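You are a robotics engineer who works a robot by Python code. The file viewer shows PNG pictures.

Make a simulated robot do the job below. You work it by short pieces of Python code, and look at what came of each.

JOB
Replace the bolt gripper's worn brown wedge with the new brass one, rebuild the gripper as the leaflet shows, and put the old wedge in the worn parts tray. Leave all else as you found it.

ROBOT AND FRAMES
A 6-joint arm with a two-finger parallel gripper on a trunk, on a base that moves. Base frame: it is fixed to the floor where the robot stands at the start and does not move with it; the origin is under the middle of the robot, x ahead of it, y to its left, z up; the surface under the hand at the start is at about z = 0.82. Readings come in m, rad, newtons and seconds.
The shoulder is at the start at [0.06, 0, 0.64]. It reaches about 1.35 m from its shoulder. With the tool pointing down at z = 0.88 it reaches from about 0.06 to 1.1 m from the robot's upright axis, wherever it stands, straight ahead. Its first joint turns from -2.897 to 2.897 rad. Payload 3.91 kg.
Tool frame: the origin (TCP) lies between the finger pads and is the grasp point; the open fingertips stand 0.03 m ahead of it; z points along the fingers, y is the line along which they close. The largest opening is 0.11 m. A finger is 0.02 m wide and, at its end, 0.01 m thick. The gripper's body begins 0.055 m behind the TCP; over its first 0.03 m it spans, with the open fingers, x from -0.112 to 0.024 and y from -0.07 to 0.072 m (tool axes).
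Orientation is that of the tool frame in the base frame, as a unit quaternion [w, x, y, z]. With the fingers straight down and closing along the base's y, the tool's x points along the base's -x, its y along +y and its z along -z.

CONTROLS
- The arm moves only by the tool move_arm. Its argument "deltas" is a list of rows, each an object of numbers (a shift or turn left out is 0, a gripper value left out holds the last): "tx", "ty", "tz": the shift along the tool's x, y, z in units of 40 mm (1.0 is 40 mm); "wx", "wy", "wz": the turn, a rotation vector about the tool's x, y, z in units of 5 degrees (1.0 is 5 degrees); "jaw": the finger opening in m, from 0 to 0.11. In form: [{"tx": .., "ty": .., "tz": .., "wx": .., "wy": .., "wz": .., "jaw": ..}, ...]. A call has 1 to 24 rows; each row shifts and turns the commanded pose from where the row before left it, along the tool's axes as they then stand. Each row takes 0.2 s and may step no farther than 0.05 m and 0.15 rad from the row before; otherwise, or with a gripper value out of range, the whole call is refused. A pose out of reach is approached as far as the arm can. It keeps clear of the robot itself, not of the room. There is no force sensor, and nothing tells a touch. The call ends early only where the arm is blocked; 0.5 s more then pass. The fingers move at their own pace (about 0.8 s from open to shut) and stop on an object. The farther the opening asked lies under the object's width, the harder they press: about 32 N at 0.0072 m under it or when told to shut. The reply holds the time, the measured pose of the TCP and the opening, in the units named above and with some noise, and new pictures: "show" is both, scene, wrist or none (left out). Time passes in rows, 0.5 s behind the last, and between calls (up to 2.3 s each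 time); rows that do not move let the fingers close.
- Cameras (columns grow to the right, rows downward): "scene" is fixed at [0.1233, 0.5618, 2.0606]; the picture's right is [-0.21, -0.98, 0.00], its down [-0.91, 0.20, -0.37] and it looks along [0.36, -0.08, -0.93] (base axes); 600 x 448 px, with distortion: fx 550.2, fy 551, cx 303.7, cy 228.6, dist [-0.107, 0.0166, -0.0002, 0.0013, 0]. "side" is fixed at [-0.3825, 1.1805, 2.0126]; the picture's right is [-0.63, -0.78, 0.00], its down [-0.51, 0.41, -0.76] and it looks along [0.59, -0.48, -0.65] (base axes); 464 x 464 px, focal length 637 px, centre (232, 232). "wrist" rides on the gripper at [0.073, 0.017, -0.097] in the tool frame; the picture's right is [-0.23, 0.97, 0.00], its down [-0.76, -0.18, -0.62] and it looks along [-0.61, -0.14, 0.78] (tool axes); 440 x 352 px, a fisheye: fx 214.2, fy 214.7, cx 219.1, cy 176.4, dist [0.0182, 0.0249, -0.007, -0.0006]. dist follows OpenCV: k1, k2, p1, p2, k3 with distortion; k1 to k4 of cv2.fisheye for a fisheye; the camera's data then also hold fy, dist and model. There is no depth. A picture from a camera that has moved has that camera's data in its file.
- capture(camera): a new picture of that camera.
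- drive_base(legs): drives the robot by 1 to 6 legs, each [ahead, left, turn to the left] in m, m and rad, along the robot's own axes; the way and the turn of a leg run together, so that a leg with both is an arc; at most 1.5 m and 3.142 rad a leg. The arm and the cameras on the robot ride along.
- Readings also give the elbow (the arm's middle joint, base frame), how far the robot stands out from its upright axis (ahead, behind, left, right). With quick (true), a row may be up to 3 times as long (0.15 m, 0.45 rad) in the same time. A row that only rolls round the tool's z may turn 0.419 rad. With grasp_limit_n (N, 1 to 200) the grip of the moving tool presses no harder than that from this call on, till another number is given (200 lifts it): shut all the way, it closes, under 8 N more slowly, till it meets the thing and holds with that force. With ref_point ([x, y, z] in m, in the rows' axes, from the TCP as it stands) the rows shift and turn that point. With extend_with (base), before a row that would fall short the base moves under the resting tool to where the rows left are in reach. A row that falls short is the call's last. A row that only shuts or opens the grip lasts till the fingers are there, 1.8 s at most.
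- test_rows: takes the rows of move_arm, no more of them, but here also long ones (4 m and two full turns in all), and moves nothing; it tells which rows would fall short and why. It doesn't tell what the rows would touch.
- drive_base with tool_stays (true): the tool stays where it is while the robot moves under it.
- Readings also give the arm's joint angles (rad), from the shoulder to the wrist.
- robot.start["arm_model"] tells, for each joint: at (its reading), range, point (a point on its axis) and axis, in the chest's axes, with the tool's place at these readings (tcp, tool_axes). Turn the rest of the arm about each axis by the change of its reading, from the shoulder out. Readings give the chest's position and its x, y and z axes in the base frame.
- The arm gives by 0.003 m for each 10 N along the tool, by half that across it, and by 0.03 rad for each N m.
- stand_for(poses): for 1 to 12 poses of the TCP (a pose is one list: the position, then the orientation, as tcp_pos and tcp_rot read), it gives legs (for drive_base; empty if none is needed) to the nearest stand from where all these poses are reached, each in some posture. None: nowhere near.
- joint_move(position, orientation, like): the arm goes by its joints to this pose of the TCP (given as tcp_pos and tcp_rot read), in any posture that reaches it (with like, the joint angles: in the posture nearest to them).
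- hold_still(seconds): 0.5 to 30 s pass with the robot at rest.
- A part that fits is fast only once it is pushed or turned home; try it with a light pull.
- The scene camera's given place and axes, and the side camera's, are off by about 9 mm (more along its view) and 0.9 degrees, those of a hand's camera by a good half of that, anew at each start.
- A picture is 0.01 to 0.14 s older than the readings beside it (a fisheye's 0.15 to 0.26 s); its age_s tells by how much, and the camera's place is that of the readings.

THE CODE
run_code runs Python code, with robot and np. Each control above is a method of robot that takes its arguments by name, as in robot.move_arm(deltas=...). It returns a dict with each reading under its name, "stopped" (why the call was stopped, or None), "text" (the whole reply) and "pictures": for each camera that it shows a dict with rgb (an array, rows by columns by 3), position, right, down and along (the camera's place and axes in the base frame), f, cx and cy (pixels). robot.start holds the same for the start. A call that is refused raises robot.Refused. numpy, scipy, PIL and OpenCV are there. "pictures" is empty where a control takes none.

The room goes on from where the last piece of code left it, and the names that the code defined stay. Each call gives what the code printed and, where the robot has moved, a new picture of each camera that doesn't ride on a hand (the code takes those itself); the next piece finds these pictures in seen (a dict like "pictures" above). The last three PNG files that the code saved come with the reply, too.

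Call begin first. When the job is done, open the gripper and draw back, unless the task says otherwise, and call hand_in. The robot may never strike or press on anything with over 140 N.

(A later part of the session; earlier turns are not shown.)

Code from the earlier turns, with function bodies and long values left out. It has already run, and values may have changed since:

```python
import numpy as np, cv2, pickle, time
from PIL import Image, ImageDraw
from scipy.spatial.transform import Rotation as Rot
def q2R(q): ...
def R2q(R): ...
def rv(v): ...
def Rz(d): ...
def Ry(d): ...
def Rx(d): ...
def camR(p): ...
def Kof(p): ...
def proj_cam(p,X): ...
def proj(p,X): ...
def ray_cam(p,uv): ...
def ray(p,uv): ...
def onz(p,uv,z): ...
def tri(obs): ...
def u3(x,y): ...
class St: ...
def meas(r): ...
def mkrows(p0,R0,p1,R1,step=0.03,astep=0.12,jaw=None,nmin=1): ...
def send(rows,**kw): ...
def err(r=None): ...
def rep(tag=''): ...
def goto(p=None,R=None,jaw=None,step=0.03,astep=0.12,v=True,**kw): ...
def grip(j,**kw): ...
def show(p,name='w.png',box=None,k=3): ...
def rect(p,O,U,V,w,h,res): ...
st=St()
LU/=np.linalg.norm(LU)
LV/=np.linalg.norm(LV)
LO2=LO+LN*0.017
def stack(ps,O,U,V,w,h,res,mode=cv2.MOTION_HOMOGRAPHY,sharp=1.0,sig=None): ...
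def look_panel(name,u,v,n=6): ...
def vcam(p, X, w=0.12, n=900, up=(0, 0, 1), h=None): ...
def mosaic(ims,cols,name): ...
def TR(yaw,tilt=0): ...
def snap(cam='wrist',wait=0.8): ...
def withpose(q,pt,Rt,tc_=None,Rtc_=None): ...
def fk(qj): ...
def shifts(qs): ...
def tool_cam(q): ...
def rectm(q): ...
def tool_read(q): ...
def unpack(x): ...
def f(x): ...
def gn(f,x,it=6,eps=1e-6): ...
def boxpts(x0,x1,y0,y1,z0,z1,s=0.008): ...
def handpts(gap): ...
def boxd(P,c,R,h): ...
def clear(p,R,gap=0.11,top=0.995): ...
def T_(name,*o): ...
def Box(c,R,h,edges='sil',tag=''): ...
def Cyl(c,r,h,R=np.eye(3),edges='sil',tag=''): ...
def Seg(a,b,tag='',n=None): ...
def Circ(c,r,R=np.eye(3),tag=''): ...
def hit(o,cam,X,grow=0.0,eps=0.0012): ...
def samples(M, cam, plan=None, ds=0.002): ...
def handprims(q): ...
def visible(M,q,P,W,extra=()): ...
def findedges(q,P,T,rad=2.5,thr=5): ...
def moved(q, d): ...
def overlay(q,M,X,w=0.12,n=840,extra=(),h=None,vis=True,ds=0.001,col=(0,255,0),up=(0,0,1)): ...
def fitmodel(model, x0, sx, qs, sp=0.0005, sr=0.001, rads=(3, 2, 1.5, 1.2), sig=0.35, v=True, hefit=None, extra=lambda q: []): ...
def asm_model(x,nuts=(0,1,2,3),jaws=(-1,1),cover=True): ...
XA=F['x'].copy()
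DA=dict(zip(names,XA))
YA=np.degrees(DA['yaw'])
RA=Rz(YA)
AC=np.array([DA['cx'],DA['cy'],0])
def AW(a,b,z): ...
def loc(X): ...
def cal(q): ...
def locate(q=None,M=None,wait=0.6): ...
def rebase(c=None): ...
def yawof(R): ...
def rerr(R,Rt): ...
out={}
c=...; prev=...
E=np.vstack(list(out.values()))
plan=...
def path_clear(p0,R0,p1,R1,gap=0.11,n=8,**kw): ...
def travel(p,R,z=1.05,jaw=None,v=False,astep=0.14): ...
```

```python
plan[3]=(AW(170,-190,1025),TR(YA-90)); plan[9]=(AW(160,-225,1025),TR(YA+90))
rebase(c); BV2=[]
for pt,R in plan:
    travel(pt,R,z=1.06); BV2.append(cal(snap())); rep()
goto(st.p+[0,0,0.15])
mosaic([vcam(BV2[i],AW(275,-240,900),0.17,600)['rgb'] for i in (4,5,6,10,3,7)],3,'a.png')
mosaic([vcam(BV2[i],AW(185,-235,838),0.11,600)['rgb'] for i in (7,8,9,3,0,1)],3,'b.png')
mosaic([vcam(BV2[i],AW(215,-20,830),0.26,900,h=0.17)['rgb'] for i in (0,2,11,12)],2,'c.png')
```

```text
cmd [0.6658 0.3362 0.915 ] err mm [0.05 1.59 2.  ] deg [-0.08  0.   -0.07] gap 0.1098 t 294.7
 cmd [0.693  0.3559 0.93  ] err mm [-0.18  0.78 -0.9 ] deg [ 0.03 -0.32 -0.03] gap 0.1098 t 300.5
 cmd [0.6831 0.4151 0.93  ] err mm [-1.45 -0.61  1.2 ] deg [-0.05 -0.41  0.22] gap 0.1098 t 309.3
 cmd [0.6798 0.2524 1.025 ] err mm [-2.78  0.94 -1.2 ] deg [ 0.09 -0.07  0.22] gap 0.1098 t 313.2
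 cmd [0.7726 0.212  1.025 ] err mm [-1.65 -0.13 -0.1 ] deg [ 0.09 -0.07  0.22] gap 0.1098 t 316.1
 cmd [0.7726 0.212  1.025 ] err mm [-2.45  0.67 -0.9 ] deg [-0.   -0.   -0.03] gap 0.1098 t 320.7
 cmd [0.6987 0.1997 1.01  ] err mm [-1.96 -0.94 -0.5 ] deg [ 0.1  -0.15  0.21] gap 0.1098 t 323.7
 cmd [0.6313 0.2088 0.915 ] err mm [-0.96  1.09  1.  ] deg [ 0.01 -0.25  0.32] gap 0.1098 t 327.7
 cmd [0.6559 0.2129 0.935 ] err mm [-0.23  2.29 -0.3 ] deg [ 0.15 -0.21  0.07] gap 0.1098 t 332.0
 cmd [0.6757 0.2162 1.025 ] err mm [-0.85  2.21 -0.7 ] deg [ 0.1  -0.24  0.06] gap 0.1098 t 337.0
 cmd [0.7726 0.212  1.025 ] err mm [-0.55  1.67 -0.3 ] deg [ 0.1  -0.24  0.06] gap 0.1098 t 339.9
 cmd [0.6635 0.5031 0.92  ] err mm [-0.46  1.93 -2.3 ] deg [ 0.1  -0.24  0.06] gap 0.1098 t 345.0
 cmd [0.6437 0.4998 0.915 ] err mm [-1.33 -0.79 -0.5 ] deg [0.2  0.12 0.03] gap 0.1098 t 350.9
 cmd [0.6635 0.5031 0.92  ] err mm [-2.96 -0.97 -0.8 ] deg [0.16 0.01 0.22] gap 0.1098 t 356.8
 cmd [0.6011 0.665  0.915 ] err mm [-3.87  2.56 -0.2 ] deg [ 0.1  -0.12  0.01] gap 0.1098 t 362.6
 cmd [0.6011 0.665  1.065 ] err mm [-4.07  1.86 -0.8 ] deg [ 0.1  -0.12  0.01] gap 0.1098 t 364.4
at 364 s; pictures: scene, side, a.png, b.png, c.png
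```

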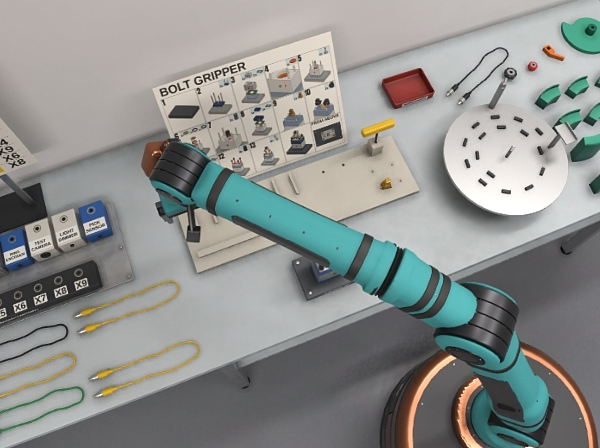

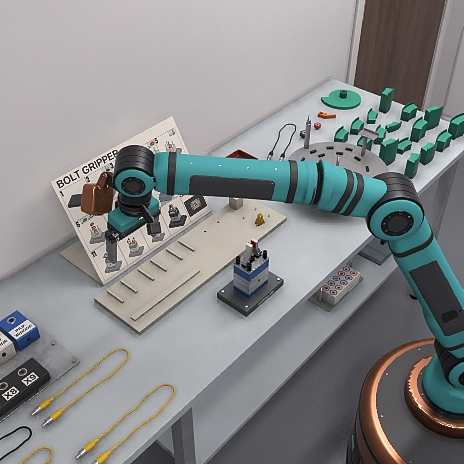

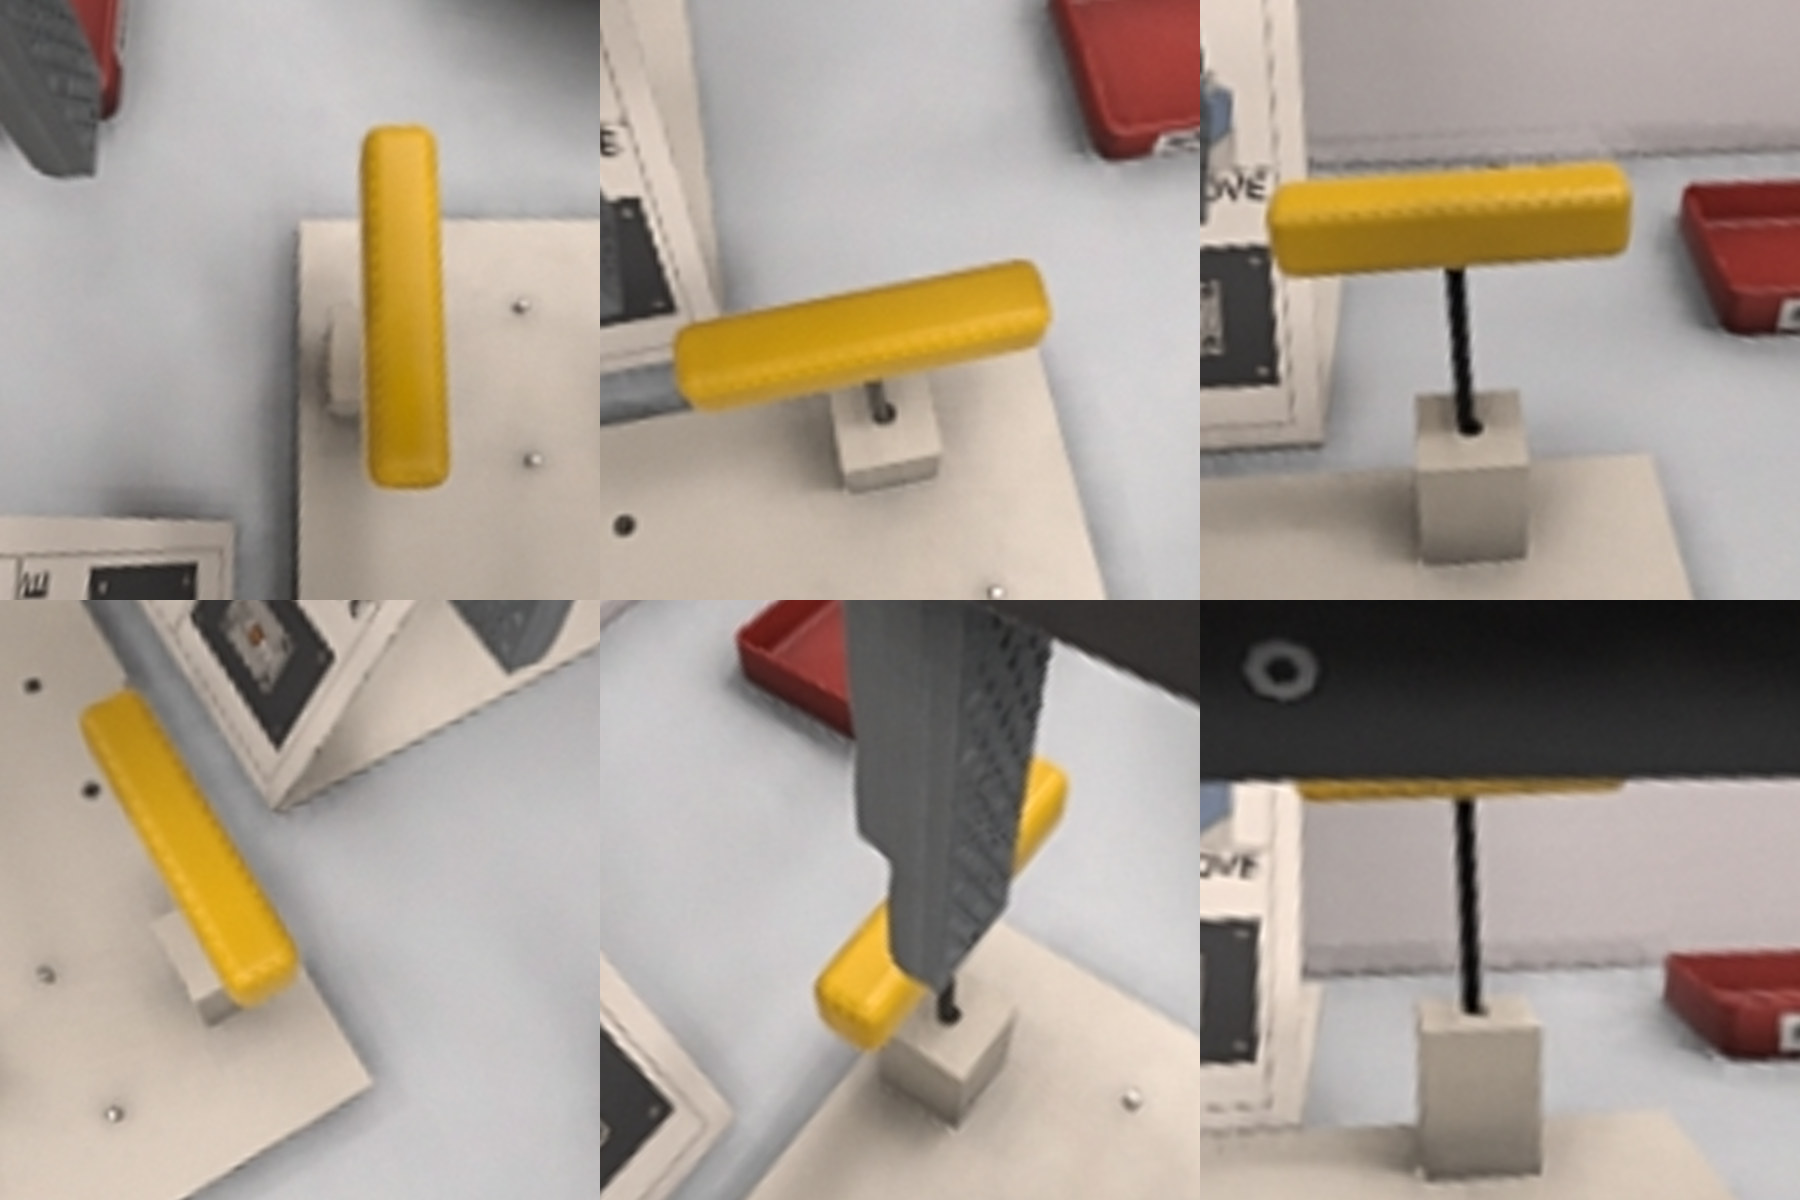

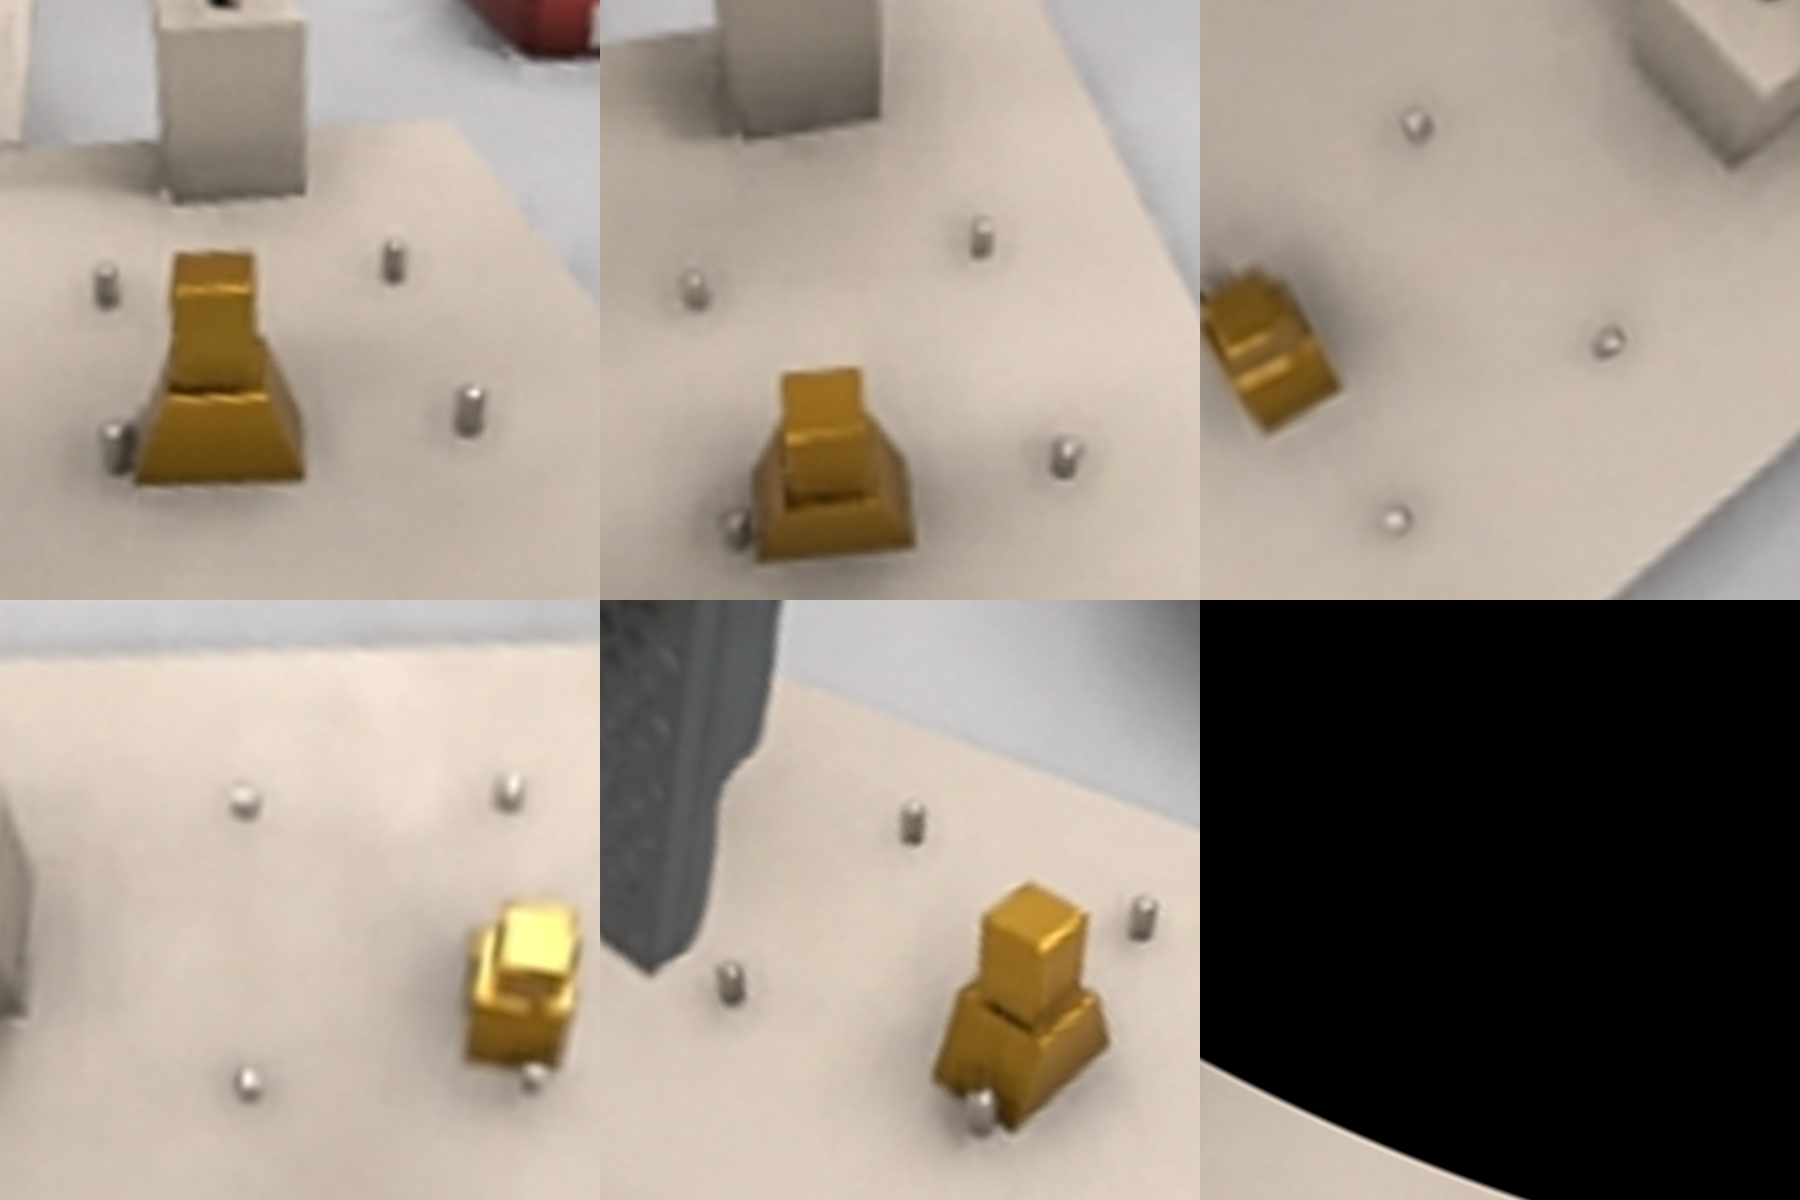

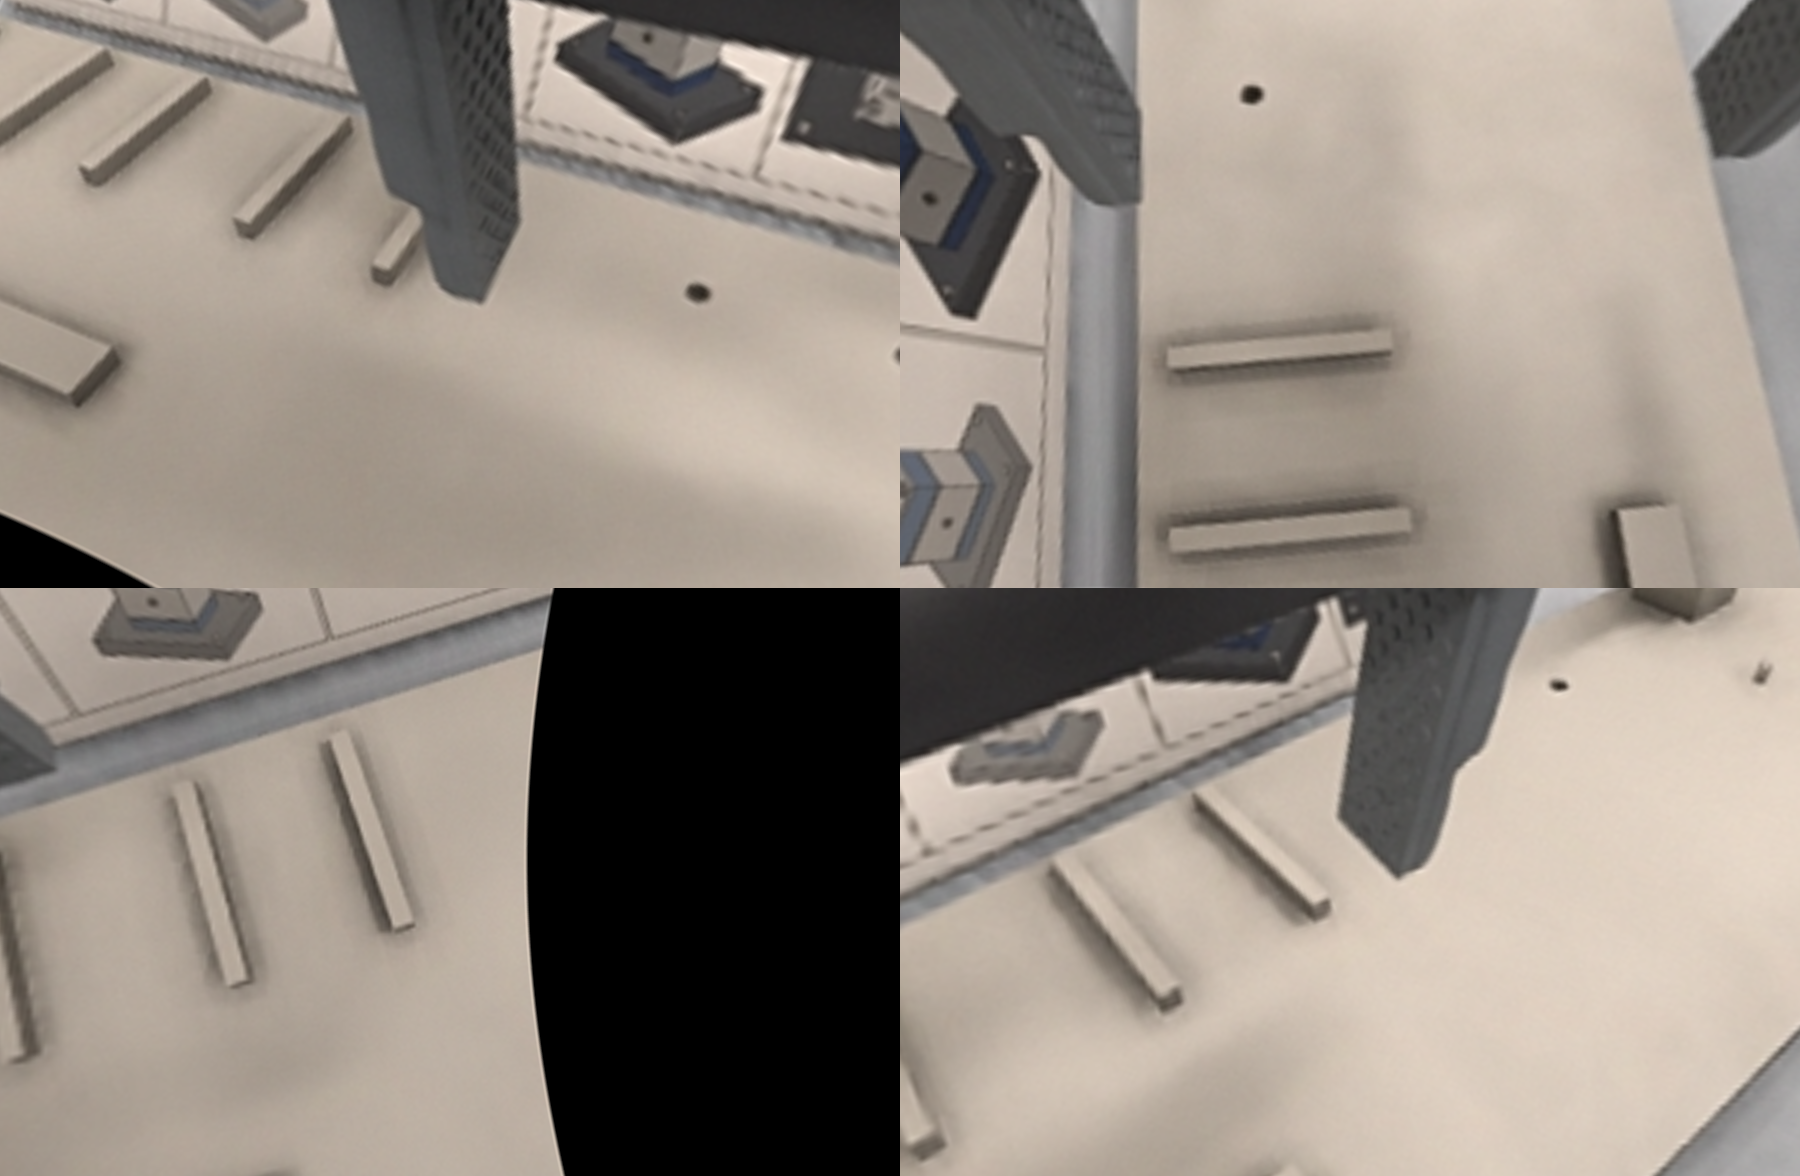

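```python
VA={i:vcam(BV2[i],AW(275,-240,900),0.17,600) for i in (4,5,6,10,3,7)}
VB={i:vcam(BV2[i],AW(185,-235,838),0.11,600) for i in (7,8,9,3,0,1)}
VC={i:vcam(BV2[i],AW(215,-20,830),0.26,900,h=0.17) for i in (0,2,11,12)}
def TT(name,*o):
    X,e=tri([(v,(x%v['rgb'].shape[1],y%v['rgb'].shape[0])) for v,x,y in o]); print(name,loc(X),np.array(e).ravel()); return X
TT('hole2',(VA[5],624,525),(VA[10],92,790))
TT('hole1',(VA[10],33,685),(VC[0],698,293),(VC[2],1252,94),(VC[12],1559,685))
TT('blockhole',(VA[5],884,412),(VA[6],1469,428),(VA[3],950,1015),(VA[7],1476,1011))
TT('block NL',(VA[5],842,462),(VA[6],1420,470),(VA[7],1422,1033))
TT('block NR',(VA[5],942,443),(VA[6],1530,464),(VA[7],1543,1026))
TT('board FR',(VA[4],300,221),(VA[6],1652,454),(VA[10],374,1083))
TT('pin FL',(VB[7],107,268),(VB[8],695,278),(VB[3],248,1083),(VB[0],730,968),(VB[9],1417,120))
TT('pin FR',(VB[7],394,243),(VB[8],982,222),(VB[3],245,797),(VB[0],912,806),(VB[9],1608,340))
TT('pin NR',(VB[7],472,390),(VB[8],1066,442),(VB[3],510,783),(VB[0],1143,902),(VB[9],1395,520))
TT('pin NL',(VB[7],113,428),(VB[8],735,520),(VB[3],535,1075),(VB[0],982,1098))
TT('w top NL',(VB[7],173,291),(VB[8],783,437),(VB[0],1040,951),(VB[3],574,979))
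TT('w top NR',(VB[7],255,288),(VB[8],865,430),(VB[0],1087,913),(VB[3],577,914))
TT('w top FL',(VB[7],174,254),(VB[8],781,373),(VB[0],982,918),(VB[3],503,972))
TT('w top FR',(VB[7],252,251),(VB[8],859,368),(VB[0],1031,882),(VB[3],507,903))
TT('w bot NL',(VB[7],136,485),(VB[8],758,562),(VB[0],1015,1131))
TT('w bot NR',(VB[7],305,479),(VB[8],917,545),(VB[0],1110,1044))
TT('w sh NL',(VB[7],168,397),(VB[0],1040,1035))
TT('w sh NR',(VB[7],270,395),(VB[0],1095,993))
TT('handle L',(VA[4],409,465),(VA[5],690,352),(VA[6],1285,200),(VA[10],110,708))
TT('handle R',(VA[4],398,135),(VA[5],1035,280),(VA[6],1615,180),(VA[10],262,965))
TT('rib1 near',(VC[0],381,268),(VC[2],1391,339),(VC[11],403,926),(VC[12],1321,903))
TT('rib1 far',(VC[2],1169,357),(VC[11],339,733),(VC[12],1200,792))
TT('rib2 near',(VC[0],243,221),(VC[2],1410,519),(VC[11],237,983),(VC[12],1171,993))
TT('rib3 near',(VC[0],88,167),(VC[11],15,1058),(VC[12],930,1140))
TT('bar end far',(VC[0],111,347),(VC[2],1619,509))
TT('bar end near',(VC[0],70,393),(VC[2],1670,505))
print(loc(LO2+LV*0.297),loc(LO2+LV*0.297+LU*.42))
```

```text
hole2 [ 240.47 -139.86  833.77] [-0.5 -0.7 -0.4  0.6]
hole1 [232.04 -91.97 847.45] [-22.7   3.2  31.2  -3.4  19.3 -47.5 -70.4  27.5]
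blockhole [ 249.83 -230.01  874.75] [-0.9  2.1  1.4  0.2 -0.9 -2.4 -1.3  0.4]
block NL [ 238.14 -215.65  872.64] [ 0.8  1.1 -1.1 -2.5  0.5  1.7]
block NR [ 237.69 -245.6   873.25] [ 0.5  1.6  0.9 -3.1 -1.3  2. ]
board FR [ 275.1  -289.72  834.82] [-0.4 -0.4 -1.7 -0.3 -0.3  1.5]
pin FL [ 194.99 -199.76  842.49] [-5.4  0.4  2.4  0.4 -0.3 -2.7  1.2  0.5  1.2 -0.6]
pin FR [ 194.64 -254.02  843.32] [-5.  -1.4  4.   1.8 -0.7 -2.4  2.2  2.1  1.3 -2.7]
pin NR [ 145.38 -254.43  842.8 ] [-4.6 -2.2  7.5  1.3  0.2  3.8  2.8  0.1  2.6 -2.4]
pin NL [ 145.21 -199.33  842.21] [-3.7  0.5  3.5 -2.   0.1  0.1  0.6  0.8]
w top NL [ 141.98 -208.55  866.84] [-9.3 -1.9  6.2  1.6  3.   1.3 -3.6 -1.8]
w top NR [ 140.43 -219.77  866.91] [-8.3 -0.9  4.8  1.3  3.1  0.8 -3.3 -1.8]
w top FL [ 153.02 -210.05  866.65] [-5.6 -1.7  4.6  1.6  0.6  1.  -1.6 -1.3]
w top FR [ 151.34 -221.45  866.81] [-4.  -0.7  5.4 -0.1  0.6 -0.1 -0.6  1.7]
w bot NL [ 140.59 -201.82  835.11] [-4.7 -1.2  5.3 -0.4 -0.2  1.4]
w bot NR [ 137.32 -226.82  835.16] [-3.7 -0.3  3.9  0.5 -0.6 -0.1]
w sh NL [ 141.01 -208.34  850.13] [ 1.5 -2.8  0.2  3. ]
w sh NR [ 139.22 -222.52  849.37] [-0.4  0.7 -0.  -0.8]
handle L [ 251.76 -189.45  947.92] [ 0.7  3.2  1.1  2.3  1.6 -1.8  1.7 -0.1]
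handle R [ 252.08 -265.36  950.26] [ 0.2  0.3 -2.5  6.1  0.8 -3.5  4.6  0.7]
rib1 near [205.41  -3.08 841.52] [-1.6  1.9 -0.5  0.1 -1.5 -1.3  1.7 -1.5]
rib1 far [265.14  -3.22 839.83] [-1.   1.  -1.4  0.1  2.5 -0.1]
rib2 near [205.25  42.63 841.74] [-1.8  1.9 -0.8 -1.3 -1.7 -0.8  0.5 -1.5]
rib3 near [205.   100.24 842.35] [-0.8  2.9 -0.7  0.5 -1.9 -4.4]
bar end far [152.91  44.94 842.28] [ 0.4 -0.   0.3  0.3]
bar end near [138.85  45.43 840.34] [ 2.5 -0.2  2.   1.4]
[297.53 244.46 831.9 ] [ 297.19 -175.53  831.  ]
at 364 s; pictures: none, as the robot has not moved
```

```python
bn='oa ob oy zb a0 a1 b0 b1 ha hb1 hb2 hr ka kb kha khb kz ra0 ra1 rz rw r1 r2 r3 r4 ba0 ba1 bb0 pr pz pa0 pa1 pb0 pb1 Ha Hb Hz Hy Hl Hw Hh Hra Hrb sr wa wb wy wp wz wl ww ws wsl'.split()
xb=np.array([0,0,0,835,105,275,-290,290,240,-85,-140,3,250,-230,13,14,875,205,265,841,3,-3,43,100,140,139,153,45,2,843,145,195,-200,-255,252,-228,944,0,40,7,8,0,0,2,146.7,-215,-7.5,5.75,867,13,7.5,850,7],float)
def wedge_prims(c,R,wp=5.75,wz=32,wl=13,ww=7.5,ws=15,wsl=7,tag='wedge'):
    Wp=lambda a,b,z:c+R@np.array([a,b,z])/1000
    M=[Box(Wp(0,0,(wz+ws)/2),R,np.array([wp,wp,(wz-ws)/2])/1000,'nobot',tag),Box(Wp(0,0,ws/2),R,np.array([ww,wsl,ws/2])/1000,None,'hull'),Box(Wp(0,0,ws/4),R,np.array([ww,(wl+wsl)/2,ws/4])/1000,None,'hull')]
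    for sa in(-1,1):
        M.append(Seg(Wp(sa*ww,-wl,0),Wp(sa*ww,wl,0),tag,R@[sa,0,0]))
        M.append(Seg(Wp(-ww,sa*wl,0),Wp(ww,sa*wl,0),tag,R@[0,sa*.93,.37]))
        for sb in(-1,1): M.append(Seg(Wp(sa*ww,sb*wl,0),Wp(sa*ww,sb*wsl,ws),tag,R@[sa*.7,sb*.7,.3]))
    return M
def board_model(x,key=True,wedge=True):
    d=dict(zip(bn,x)); R=RA@Rz(d['oy']); Wp=lambda a,b,z:AC+R@np.array([a+d['oa'],b+d['ob'],z])/1000; zb=d['zb']
    def B(a0,a1,b0,b1,z0,z1,e,tag): return Box(Wp((a0+a1)/2,(b0+b1)/2,(z0+z1)/2),R,np.abs([a1-a0,b1-b0,z1-z0])/2000,e,tag)
    M=[B(d['a0'],d['a1'],d['b0'],d['b1'],820,zb,'top','hullboard'),Seg(Wp(d['a0'],d['b0'],zb),Wp(d['a0'],d['b1'],zb),'',R@[-1,0,0])]
    for b in('hb1','hb2'): M.append(Circ(Wp(d['ha'],d[b],zb),d['hr']/1000,tag='hole'))
    M.append(B(d['ka']-d['kha'],d['ka']+d['kha'],d['kb']-d['khb'],d['kb']+d['khb'],zb,d['kz'],'all','block'))
    for r in('r1','r2','r3','r4'): M.append(B(d['ra0'],d['ra1'],d[r]-d['rw'],d[r]+d['rw'],zb,d['rz'],'all','rib'))
    M.append(B(d['ba0'],d['ba1'],d['bb0'],280,zb,d['rz'],'all','bar'))
    for a in('pa0','pa1'):
        for b in('pb0','pb1'): M.append(Cyl(Wp(d[a],d[b],zb),d['pr']/1000,(d['pz']-zb)/1000,edges='bot',tag='pin'))
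    if key:
        Rk=R@Rx(d['Hra'])@Ry(d['Hrb'])@Rz(d['Hy']); c=Wp(d['Ha'],d['Hb'],d['Hz'])
        M.append(Box(c,Rk,np.array([d['Hw'],d['Hl'],d['Hh']])/1000,'sil','handle')); M.append(Cyl(c-Rk[:,2]*0.068,d['sr']/1000,0.058,Rk,'sil','shaft'))
    if wedge: M+=wedge_prims(Wp(d['wa'],d['wb'],zb),R@Rz(d['wy']),d['wp'],d['wz']-zb,d['wl'],d['ww'],d['ws']-zb,d['wsl'])
    return M
sb=np.ones(len(bn))*1.5; sb[:3]=[1e-9,1e-9,0.1]
t0=time.time(); FB=fitmodel(board_model,xb,sb,BV2,rads=(3.5,2.5,1.5,1.2)); print(time.time()-t0)
print({n:(round(float(a),2),round(float(b),2)) for n,a,b in zip(bn,FB['x'],FB['sx'])}); print(np.round(FB['d']*1000,2))
XB=FB['x'].copy(); DB=dict(zip(bn,XB)); M=board_model(XB); cs=FB['cams']
mosaic([overlay(cs[i],M,AW(*X),w,600,ds=0.002,col=(255,0,0)) for i,X,w in [(6,(250,-230,900),.15),(5,(250,-230,900),.15),(10,(250,-230,900),.15),(7,(170,-225,845),.1),(0,(160,-220,845),.08),(3,(170,-225,845),.1),(2,(220,-30,835),.2),(12,(200,60,835),.2),(1,(230,-70,835),.2)]],3,'a.png')
```

```text
n 9827 mad px 0.12
46.20036768913269
{'oa': (0.0, 0.0), 'ob': (0.0, 0.0), 'oy': (0.04, 0.02), 'zb': (834.58, 0.19), 'a0': (105.3, 0.14), 'a1': (274.68, 0.16), 'b0': (-289.56, 0.2), 'b1': (289.25, 0.32), 'ha': (239.88, 0.16), 'hb1': (-85.1, 0.17), 'hb2': (-140.08, 0.17), 'hr': (3.16, 0.05), 'ka': (249.98, 0.16), 'kb': (-229.94, 0.17), 'kha': (14.89, 0.06), 'khb': (14.83, 0.05), 'kz': (874.12, 0.2), 'ra0': (205.22, 0.15), 'ra1': (264.9, 0.18), 'rz': (841.76, 0.19), 'rw': (2.82, 0.02), 'r1': (-3.07, 0.16), 'r2': (42.9, 0.17), 'r3': (101.9, 0.19), 'r4': (142.48, 0.22), 'ba0': (137.58, 0.14), 'ba1': (152.75, 0.13), 'bb0': (45.03, 0.18), 'pr': (2.16, 0.03), 'pz': (843.0, 1.5), 'pa0': (145.27, 0.15), 'pa1': (195.16, 0.15), 'pb0': (-199.99, 0.16), 'pb1': (-254.84, 0.18), 'Ha': (251.05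, 0.16), 'Hb': (-227.0, 0.17), 'Hz': (940.61, 0.18), 'Hy': (0.17, 0.08), 'Hl': (40.51, 0.07), 'Hw': (8.01, 0.04), 'Hh': (8.09, 0.08), 'Hra': (-1.61, 0.08), 'Hrb': (0.63, 0.18), 'sr': (2.27, 0.04), 'wa': (146.8, 0.14), 'wb': (-215.52, 0.17), 'wy': (-8.32, 0.34), 'wp': (5.73, 0.05), 'wz': (866.08, 0.23), 'wl': (12.93, 0.09), 'ww': (8.38, 0.06), 'ws': (850.05, 1.41), 'wsl': (7.12, 0.56)}
[[-0.21  0.05 -0.47 -0.29  1.1  -0.19]
 [-0.22 -0.31  0.61 -0.07 -0.43  0.72]
 [-0.14  0.04  0.15  0.22 -0.45  1.01]
 [-0.01  0.26  0.66  0.33 -1.09 -0.27]
 [-0.32  0.6  -0.5   0.55  0.23  0.58]
 [ 0.09  0.27 -0.28  0.09  0.29 -0.39]
 [ 0.16  0.04 -0.5   0.16  0.77 -0.39]
 [ 0.1   0.35 -0.32  1.28 -0.43  0.21]
 [-0.03 -1.06 -0.4  -0.68  0.17 -0.5 ]
 [ 0.25 -0.46  0.17 -0.78 -0.43  0.27]
 [-0.1  -0.21  0.26 -0.21  0.78  0.53]
 [ 0.02  0.63  0.51 -0.39  0.59 -0.91]
 [-0.77  0.03  0.51 -0.39  0.26  0.49]
 [ 0.39  0.04  0.42  0.31 -1.01  0.16]
 [ 1.06 -0.41 -0.3   1.18  0.33 -0.83]]
at 364 s; pictures: a.png
```

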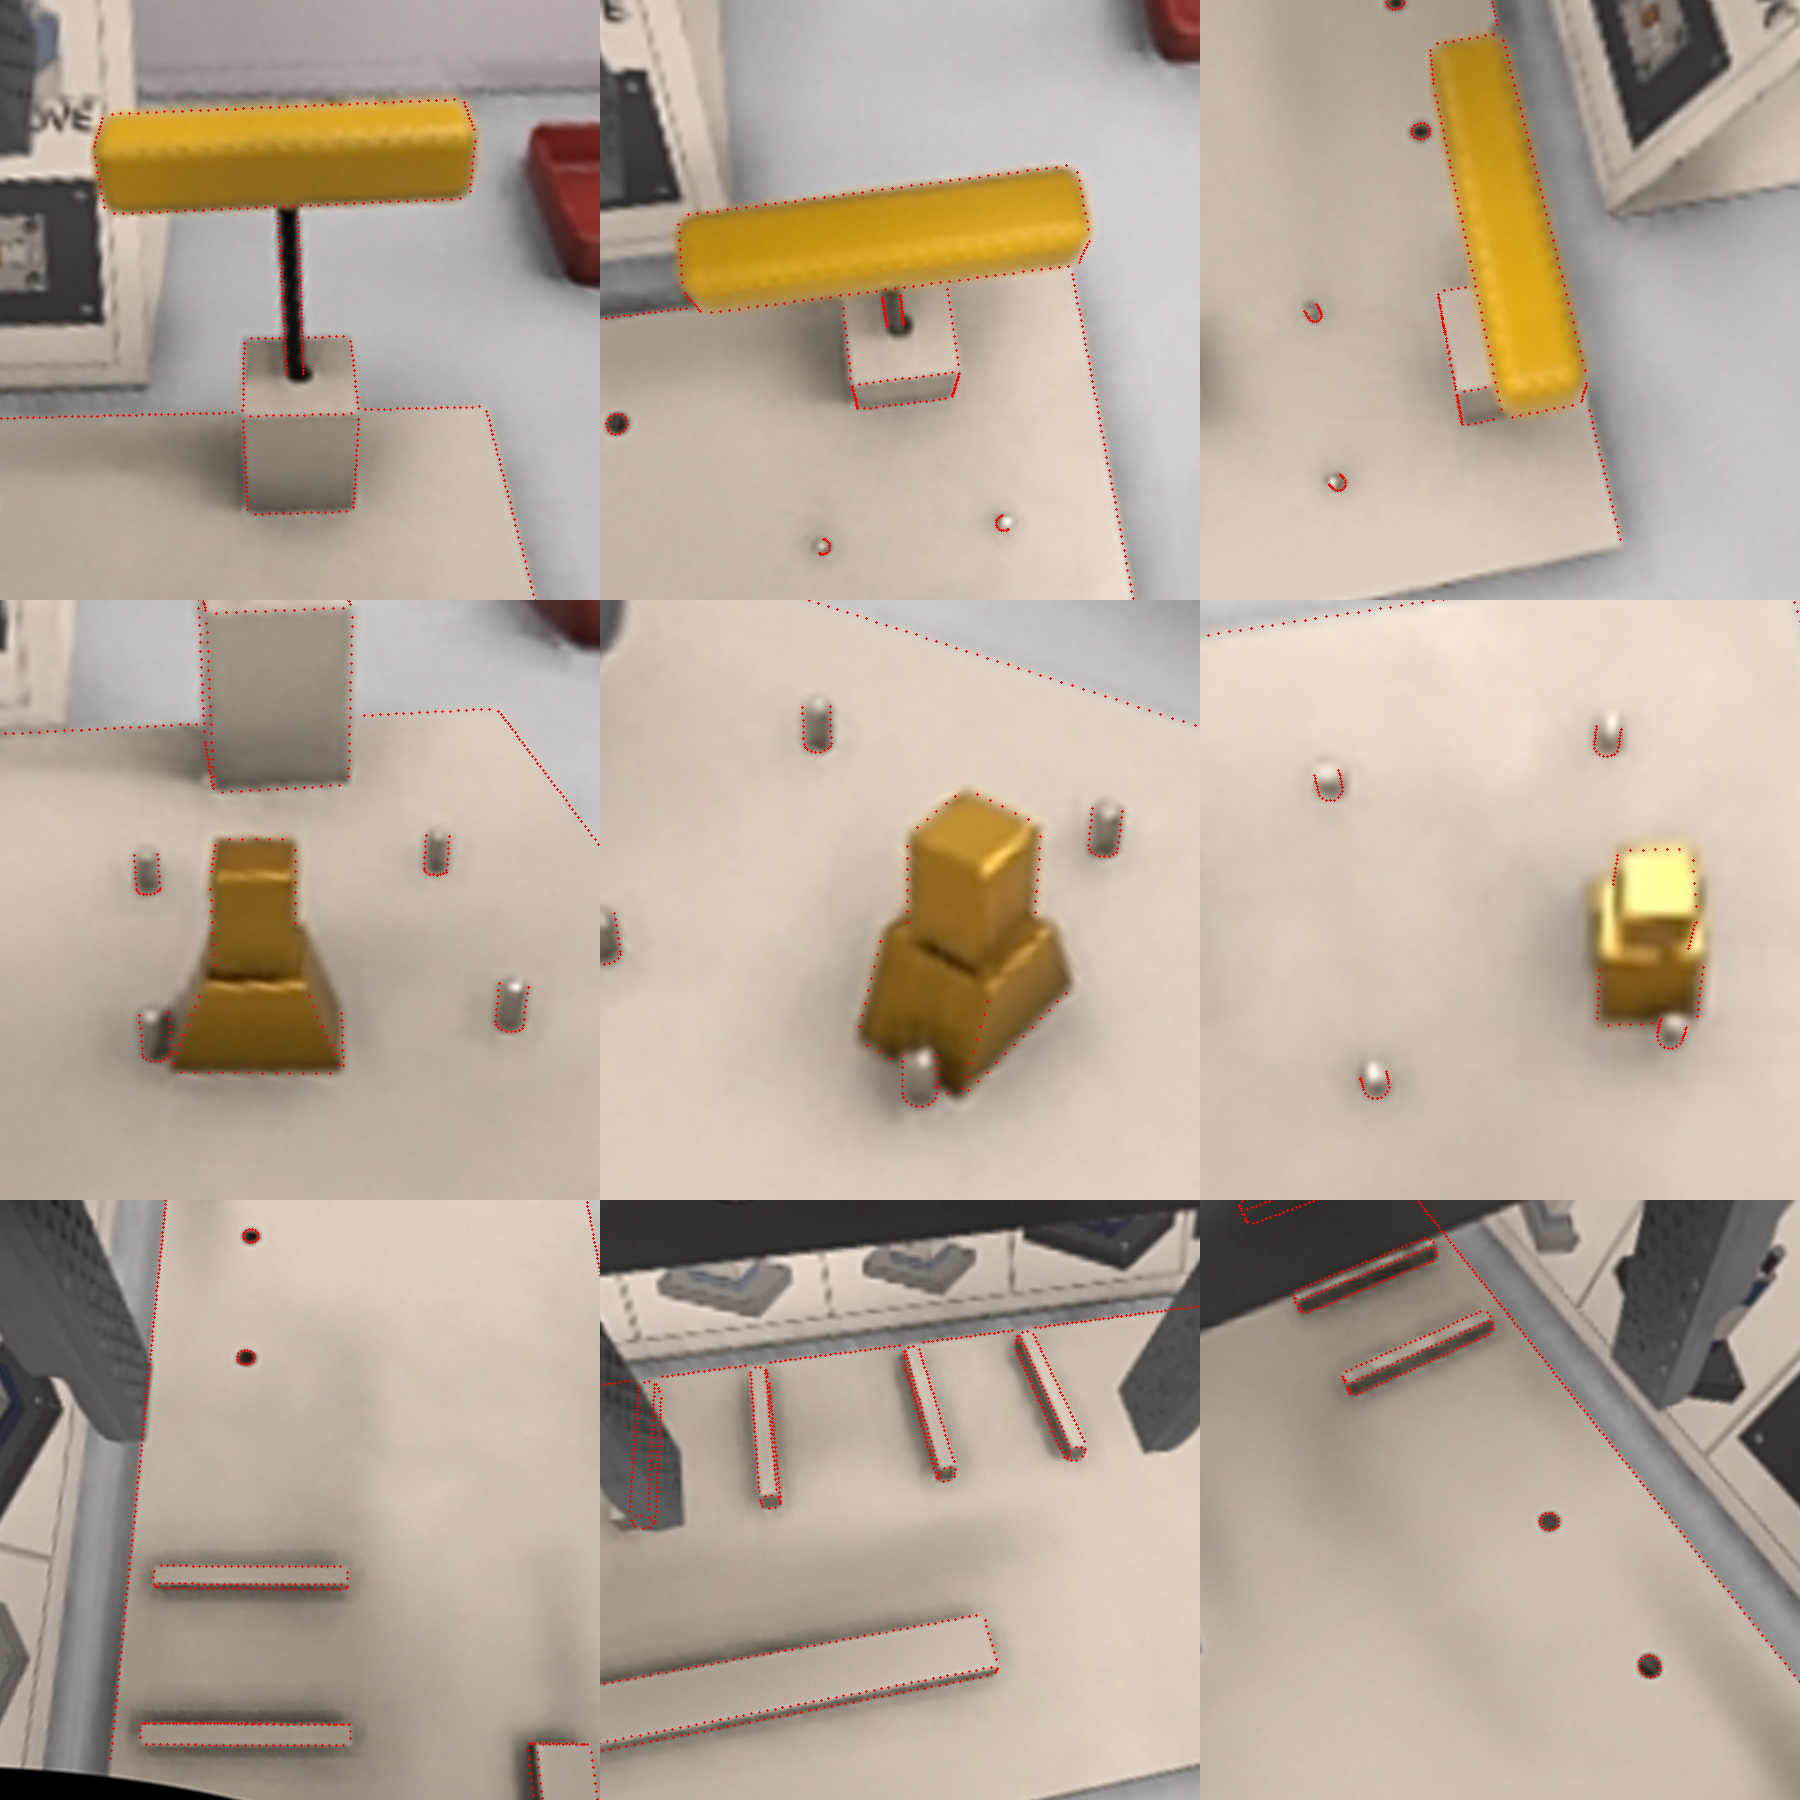

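```python
lib4=r'''
def setM(asm=None,board=None,more=()):
    if asm is not None: st.asm=asm
    if board is not None: st.board=board
    st.M=asm_model(XA,**st.asm)+board_model(XB,**st.board)+list(more)
def absorb(cs):
    # make the book-kept commanded pose equal to the mean true pose
    dp=np.mean([c['tp']-c['cmd'][0] for c in cs],0); dr=np.mean([Rot.from_matrix(c['tR']@c['cmd'][1].T).as_rotvec() for c in cs],0)
    st.p=st.p+dp; st.R=rv(dr)@st.R; return dp
def say(c,tag=''):
    print(tag,'tcp',loc(c['tp']),'cmd',loc(c['cmd'][0]),'rot',np.round(RA.T@rerr(c['tR'],c['cmd'][1]),2),'yaw %.2f'%((yawof(c['tR'])-YA+135)%360-135),'gap %.1f'%(c['gap']*1000),c['fit'][:2])
def align(p,R,n=3,dz=0.0015,v=True):
    p=np.array(p,float); c=locate(); absorb([c]); cs=[]
    for i in range(n):
        goto(p+[0,0,dz*((n-1-i)%2)],R,v=False,step=0.015); cs.append(locate())
    d=absorb(cs)
    if v: say(cs[-1],'align %s'%np.round(d@RA*1000,2))
    return cs[-1]
def settle(p,R,tol=(0.3,0.3,0.4),tries=8,hop=0.0015):
    # land again until the true pose is within tol (assembly axes, mm)
    p=np.array(p,float); cs=[]
    for i in range(tries):
        if i: send(mkrows(st.p,st.R,p+[0,0,hop],R)+mkrows(p+[0,0,hop],R,p,R))
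        else: goto(p,R,v=False,step=0.01)
        c=locate(); e=(c['tp']-p)@RA*1000
        if np.all(np.abs(e)<tol): break
        cs.append(c)
        if len(cs)==3: absorb(cs); cs=[]
    say(c,'settle(%d)'%(i+1)); return c
def view(c,X=None,w=0.11,n=840,M=(),**kw):
    X=c['tp']+c['tR']@[0,0,0.035] if X is None else X
    return overlay(c,M,X,w,n,**kw)
def save(im,name='a.png'): Image.fromarray(im).save(name)
'''
open('lib4.py','w').write(lib4); exec(lib4)
setM({}, {})
RP=TR(YA+90); RN=TR(YA-90)
travel(AW(0,-14,1030),RP,z=1.07,jaw=0.030)
c=align(AW(0,-14,1028),RP)
c=settle(AW(0,-14,988),RP)
save(view(c,M=st.M,extra=handprims(c),ds=0.003))
```

```text
align [-0.93  1.71 -0.77] tcp [  -1.43  -12.11 1027.21] cmd [   0.  -14. 1028.] rot [ 0.03 -0.08  0.14] yaw 90.14 gap 29.4 (1214, np.float64(0.15))
settle(8) tcp [  1.23 -13.64 987.41] cmd [  0. -14. 988.] rot [-0.1   0.02  0.16] yaw 90.16 gap 29.4 (1048, np.float64(0.14))
at 383 s; pictures: scene, side, a.png
```

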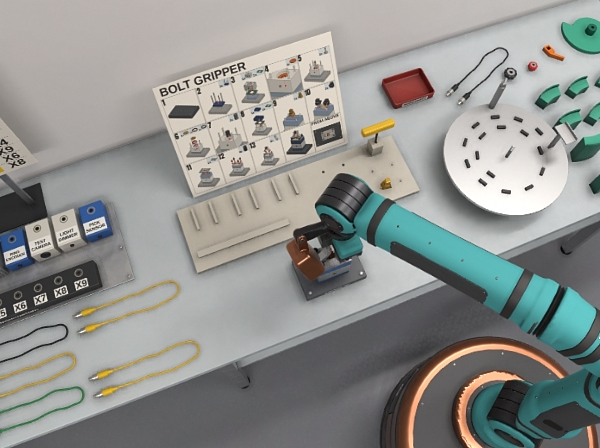

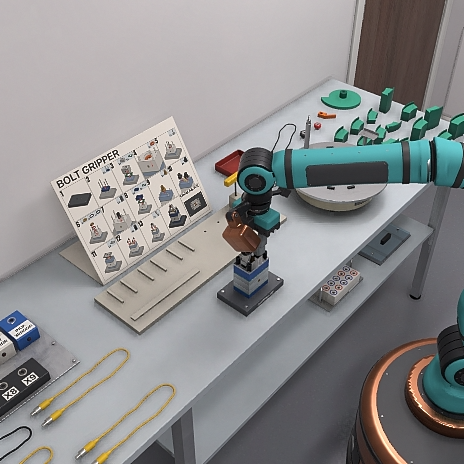

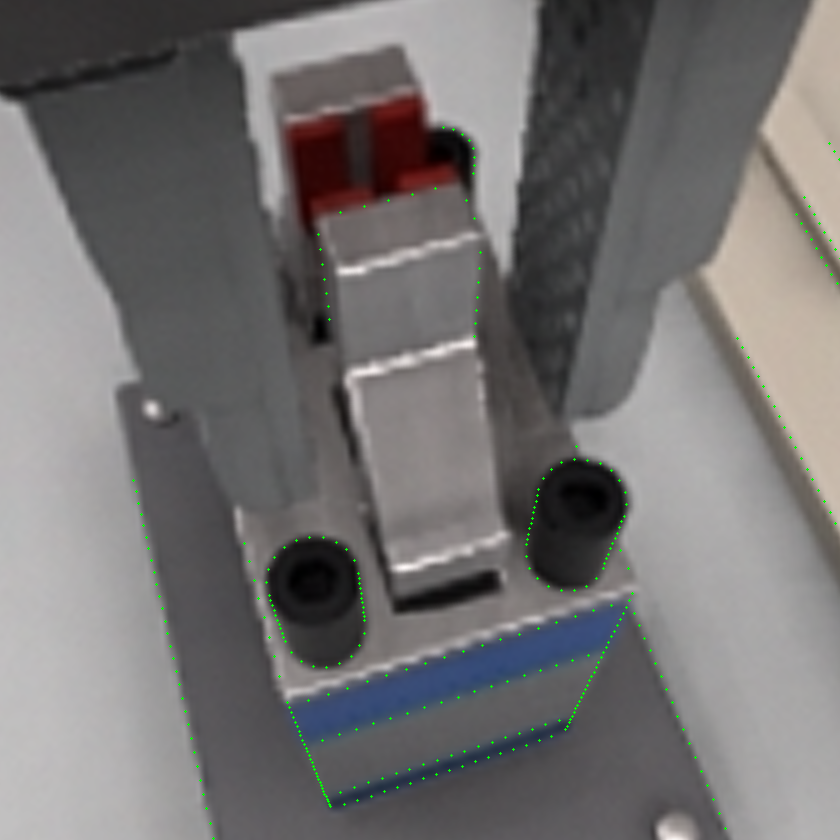

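```python
for q in st.pics[-12:]:
    c=locate(cal(q)); print(np.round((c['tp']-c['cmd'][0])@RA*1000,2),c['fit'],np.round(RA.T@rerr(c['tR'],c['cmd'][1]),2))
def settle(p,R,tol=(0.3,0.4,0.5),tries=14,hop=0.0015,v=False):
    p=np.array(p,float); cs=[]
    for i in range(tries):
        if i or np.linalg.norm(st.p-p)<0.001: send(mkrows(st.p,st.R,p+[0,0,hop],R)+mkrows(p+[0,0,hop],R,p,R))
        else: goto(p,R,v=False,step=0.01)
        c=locate(); e=(c['tp']-p)@RA*1000
        if v: print(np.round(e,2))
        if np.all(np.abs(e)<tol): break
        cs.append(c)
        if len(cs)==4 or np.abs(e).max()>1.6: absorb(cs); cs=[]
    say(c,'settle(%d)'%(i+1)); return c
c=settle(AW(0,-14,988),RP,v=True)
```

```text
[ 0.95 -2.18  0.73] (1270, np.float64(0.14), array([-0.02, -0.72,  0.31]), array([0.06, 0.09, 0.14])) [ 0.02 -0.08  0.16]
[-0.01  1.61 -0.55] (1247, np.float64(0.15), array([-0.37,  0.08,  0.4 ]), array([0.06, 0.09, 0.14])) [ 0.02 -0.1   0.15]
[-1.36  1.64 -0.96] (1239, np.float64(0.15), array([ 0.05, -0.16,  0.73]), array([0.06, 0.09, 0.14])) [ 0.01 -0.09  0.15]
[-1.43  1.89 -0.79] (1214, np.float64(0.15), array([ 0.52, -0.6 ,  0.88]), array([0.06, 0.09, 0.14])) [ 0.03 -0.08  0.14]
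[-0.6   0.02  0.3 ] (1042, np.float64(0.14), array([0.68, 0.38, 0.13]), array([0.04, 0.08, 0.13])) [-0.05 -0.07 -0.36]
[-1.01  0.72  0.04] (1042, np.float64(0.14), array([-0.09, -0.43,  0.18]), array([0.05, 0.08, 0.13])) [-0.06 -0.08 -0.39]
[-0.46  0.69 -0.01] (1049, np.float64(0.13), array([ 0.41, -0.54,  0.43]), array([0.04, 0.08, 0.13])) [-0.03 -0.09 -0.38]
[0.18 0.9  0.04] (1053, np.float64(0.14), array([ 0.09, -0.07,  1.02]), array([0.05, 0.08, 0.13])) [-0.11 -0.    0.12]
[-0.49  0.29 -0.79] (1037, np.float64(0.14), array([ 0.63,  0.08, -0.32]), array([0.05, 0.08, 0.13])) [-0.06  0.01  0.1 ]
[ 0.11  0.34 -0.74] (1039, np.float64(0.14), array([-0.3 ,  0.36,  0.38]), array([0.04, 0.08, 0.13])) [-0.11 -0.01  0.12]
[0.69 0.33 0.2 ] (1023, np.float64(0.14), array([0.51, 0.16, 0.77]), array([0.05, 0.08, 0.13])) [-0.1   0.02  0.15]
[ 1.23  0.36 -0.59] (1048, np.float64(0.14), array([1.05, 0.37, 0.95]), array([0.04, 0.08, 0.12])) [-0.1   0.02  0.16]
[ 0.44 -0.17  0.55]
[0.27 0.07 0.99]
[-0.38  0.09 -0.97]
[-0.75  0.49  0.11]
[-1.3   0.23  0.22]
[-0.32  0.94 -0.32]
[-0.23  0.34 -0.36]
settle(7) tcp [ -0.23 -13.66 987.64] cmd [  0. -14. 988.] rot [-0.11  0.01  0.12] yaw 90.12 gap 29.4 (1042, np.float64(0.14))
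at 392 s; pictures: scene, side
```

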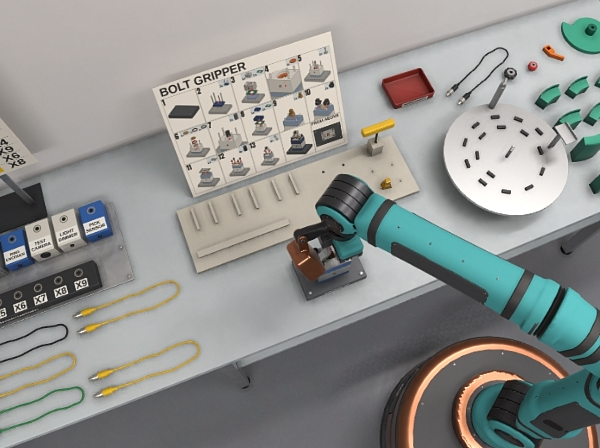

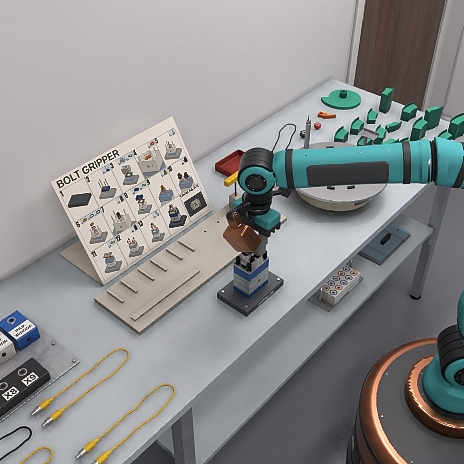

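```python
c0=c
grip(0.0); c1=locate(); say(c1,'closed')
ims=[view(c1,w=0.08,n=600)]
for dz in (2,4,7):
    goto(AW(0,-14,988+dz),RP,v=False); c=locate(); say(c,'lift %d'%dz); ims.append(view(c,w=0.08,n=600))
mosaic(ims,2,'a.png')
```

```text
grip cmd [0.4832 0.3981 0.988 ] err mm [-1.33  0.79 -1.7 ] deg [ 0.41 -0.05  0.13] gap 0.0157 t 392.7
closed tcp [ -0.34 -13.79 987.65] cmd [  0. -14. 988.] rot [ 0.29 -0.06  0.11] yaw 90.11 gap 15.7 (1100, np.float64(0.14))
lift 2 tcp [ -0.39 -13.61 987.95] cmd [  0. -14. 990.] rot [ 0.29 -0.09  0.1 ] yaw 90.10 gap 15.7 (1087, np.float64(0.14))
lift 4 tcp [ -0.87 -13.9  992.15] cmd [  0. -14. 992.] rot [ 0.34 -0.09  0.13] yaw 90.13 gap 15.7 (1121, np.float64(0.16))
lift 7 tcp [ -0.79 -14.44 995.72] cmd [  0. -14. 995.] rot [ 0.35 -0.06  0.13] yaw 90.13 gap 15.7 (1127, np.float64(0.15))
at 397 s; pictures: scene, side, a.png
```

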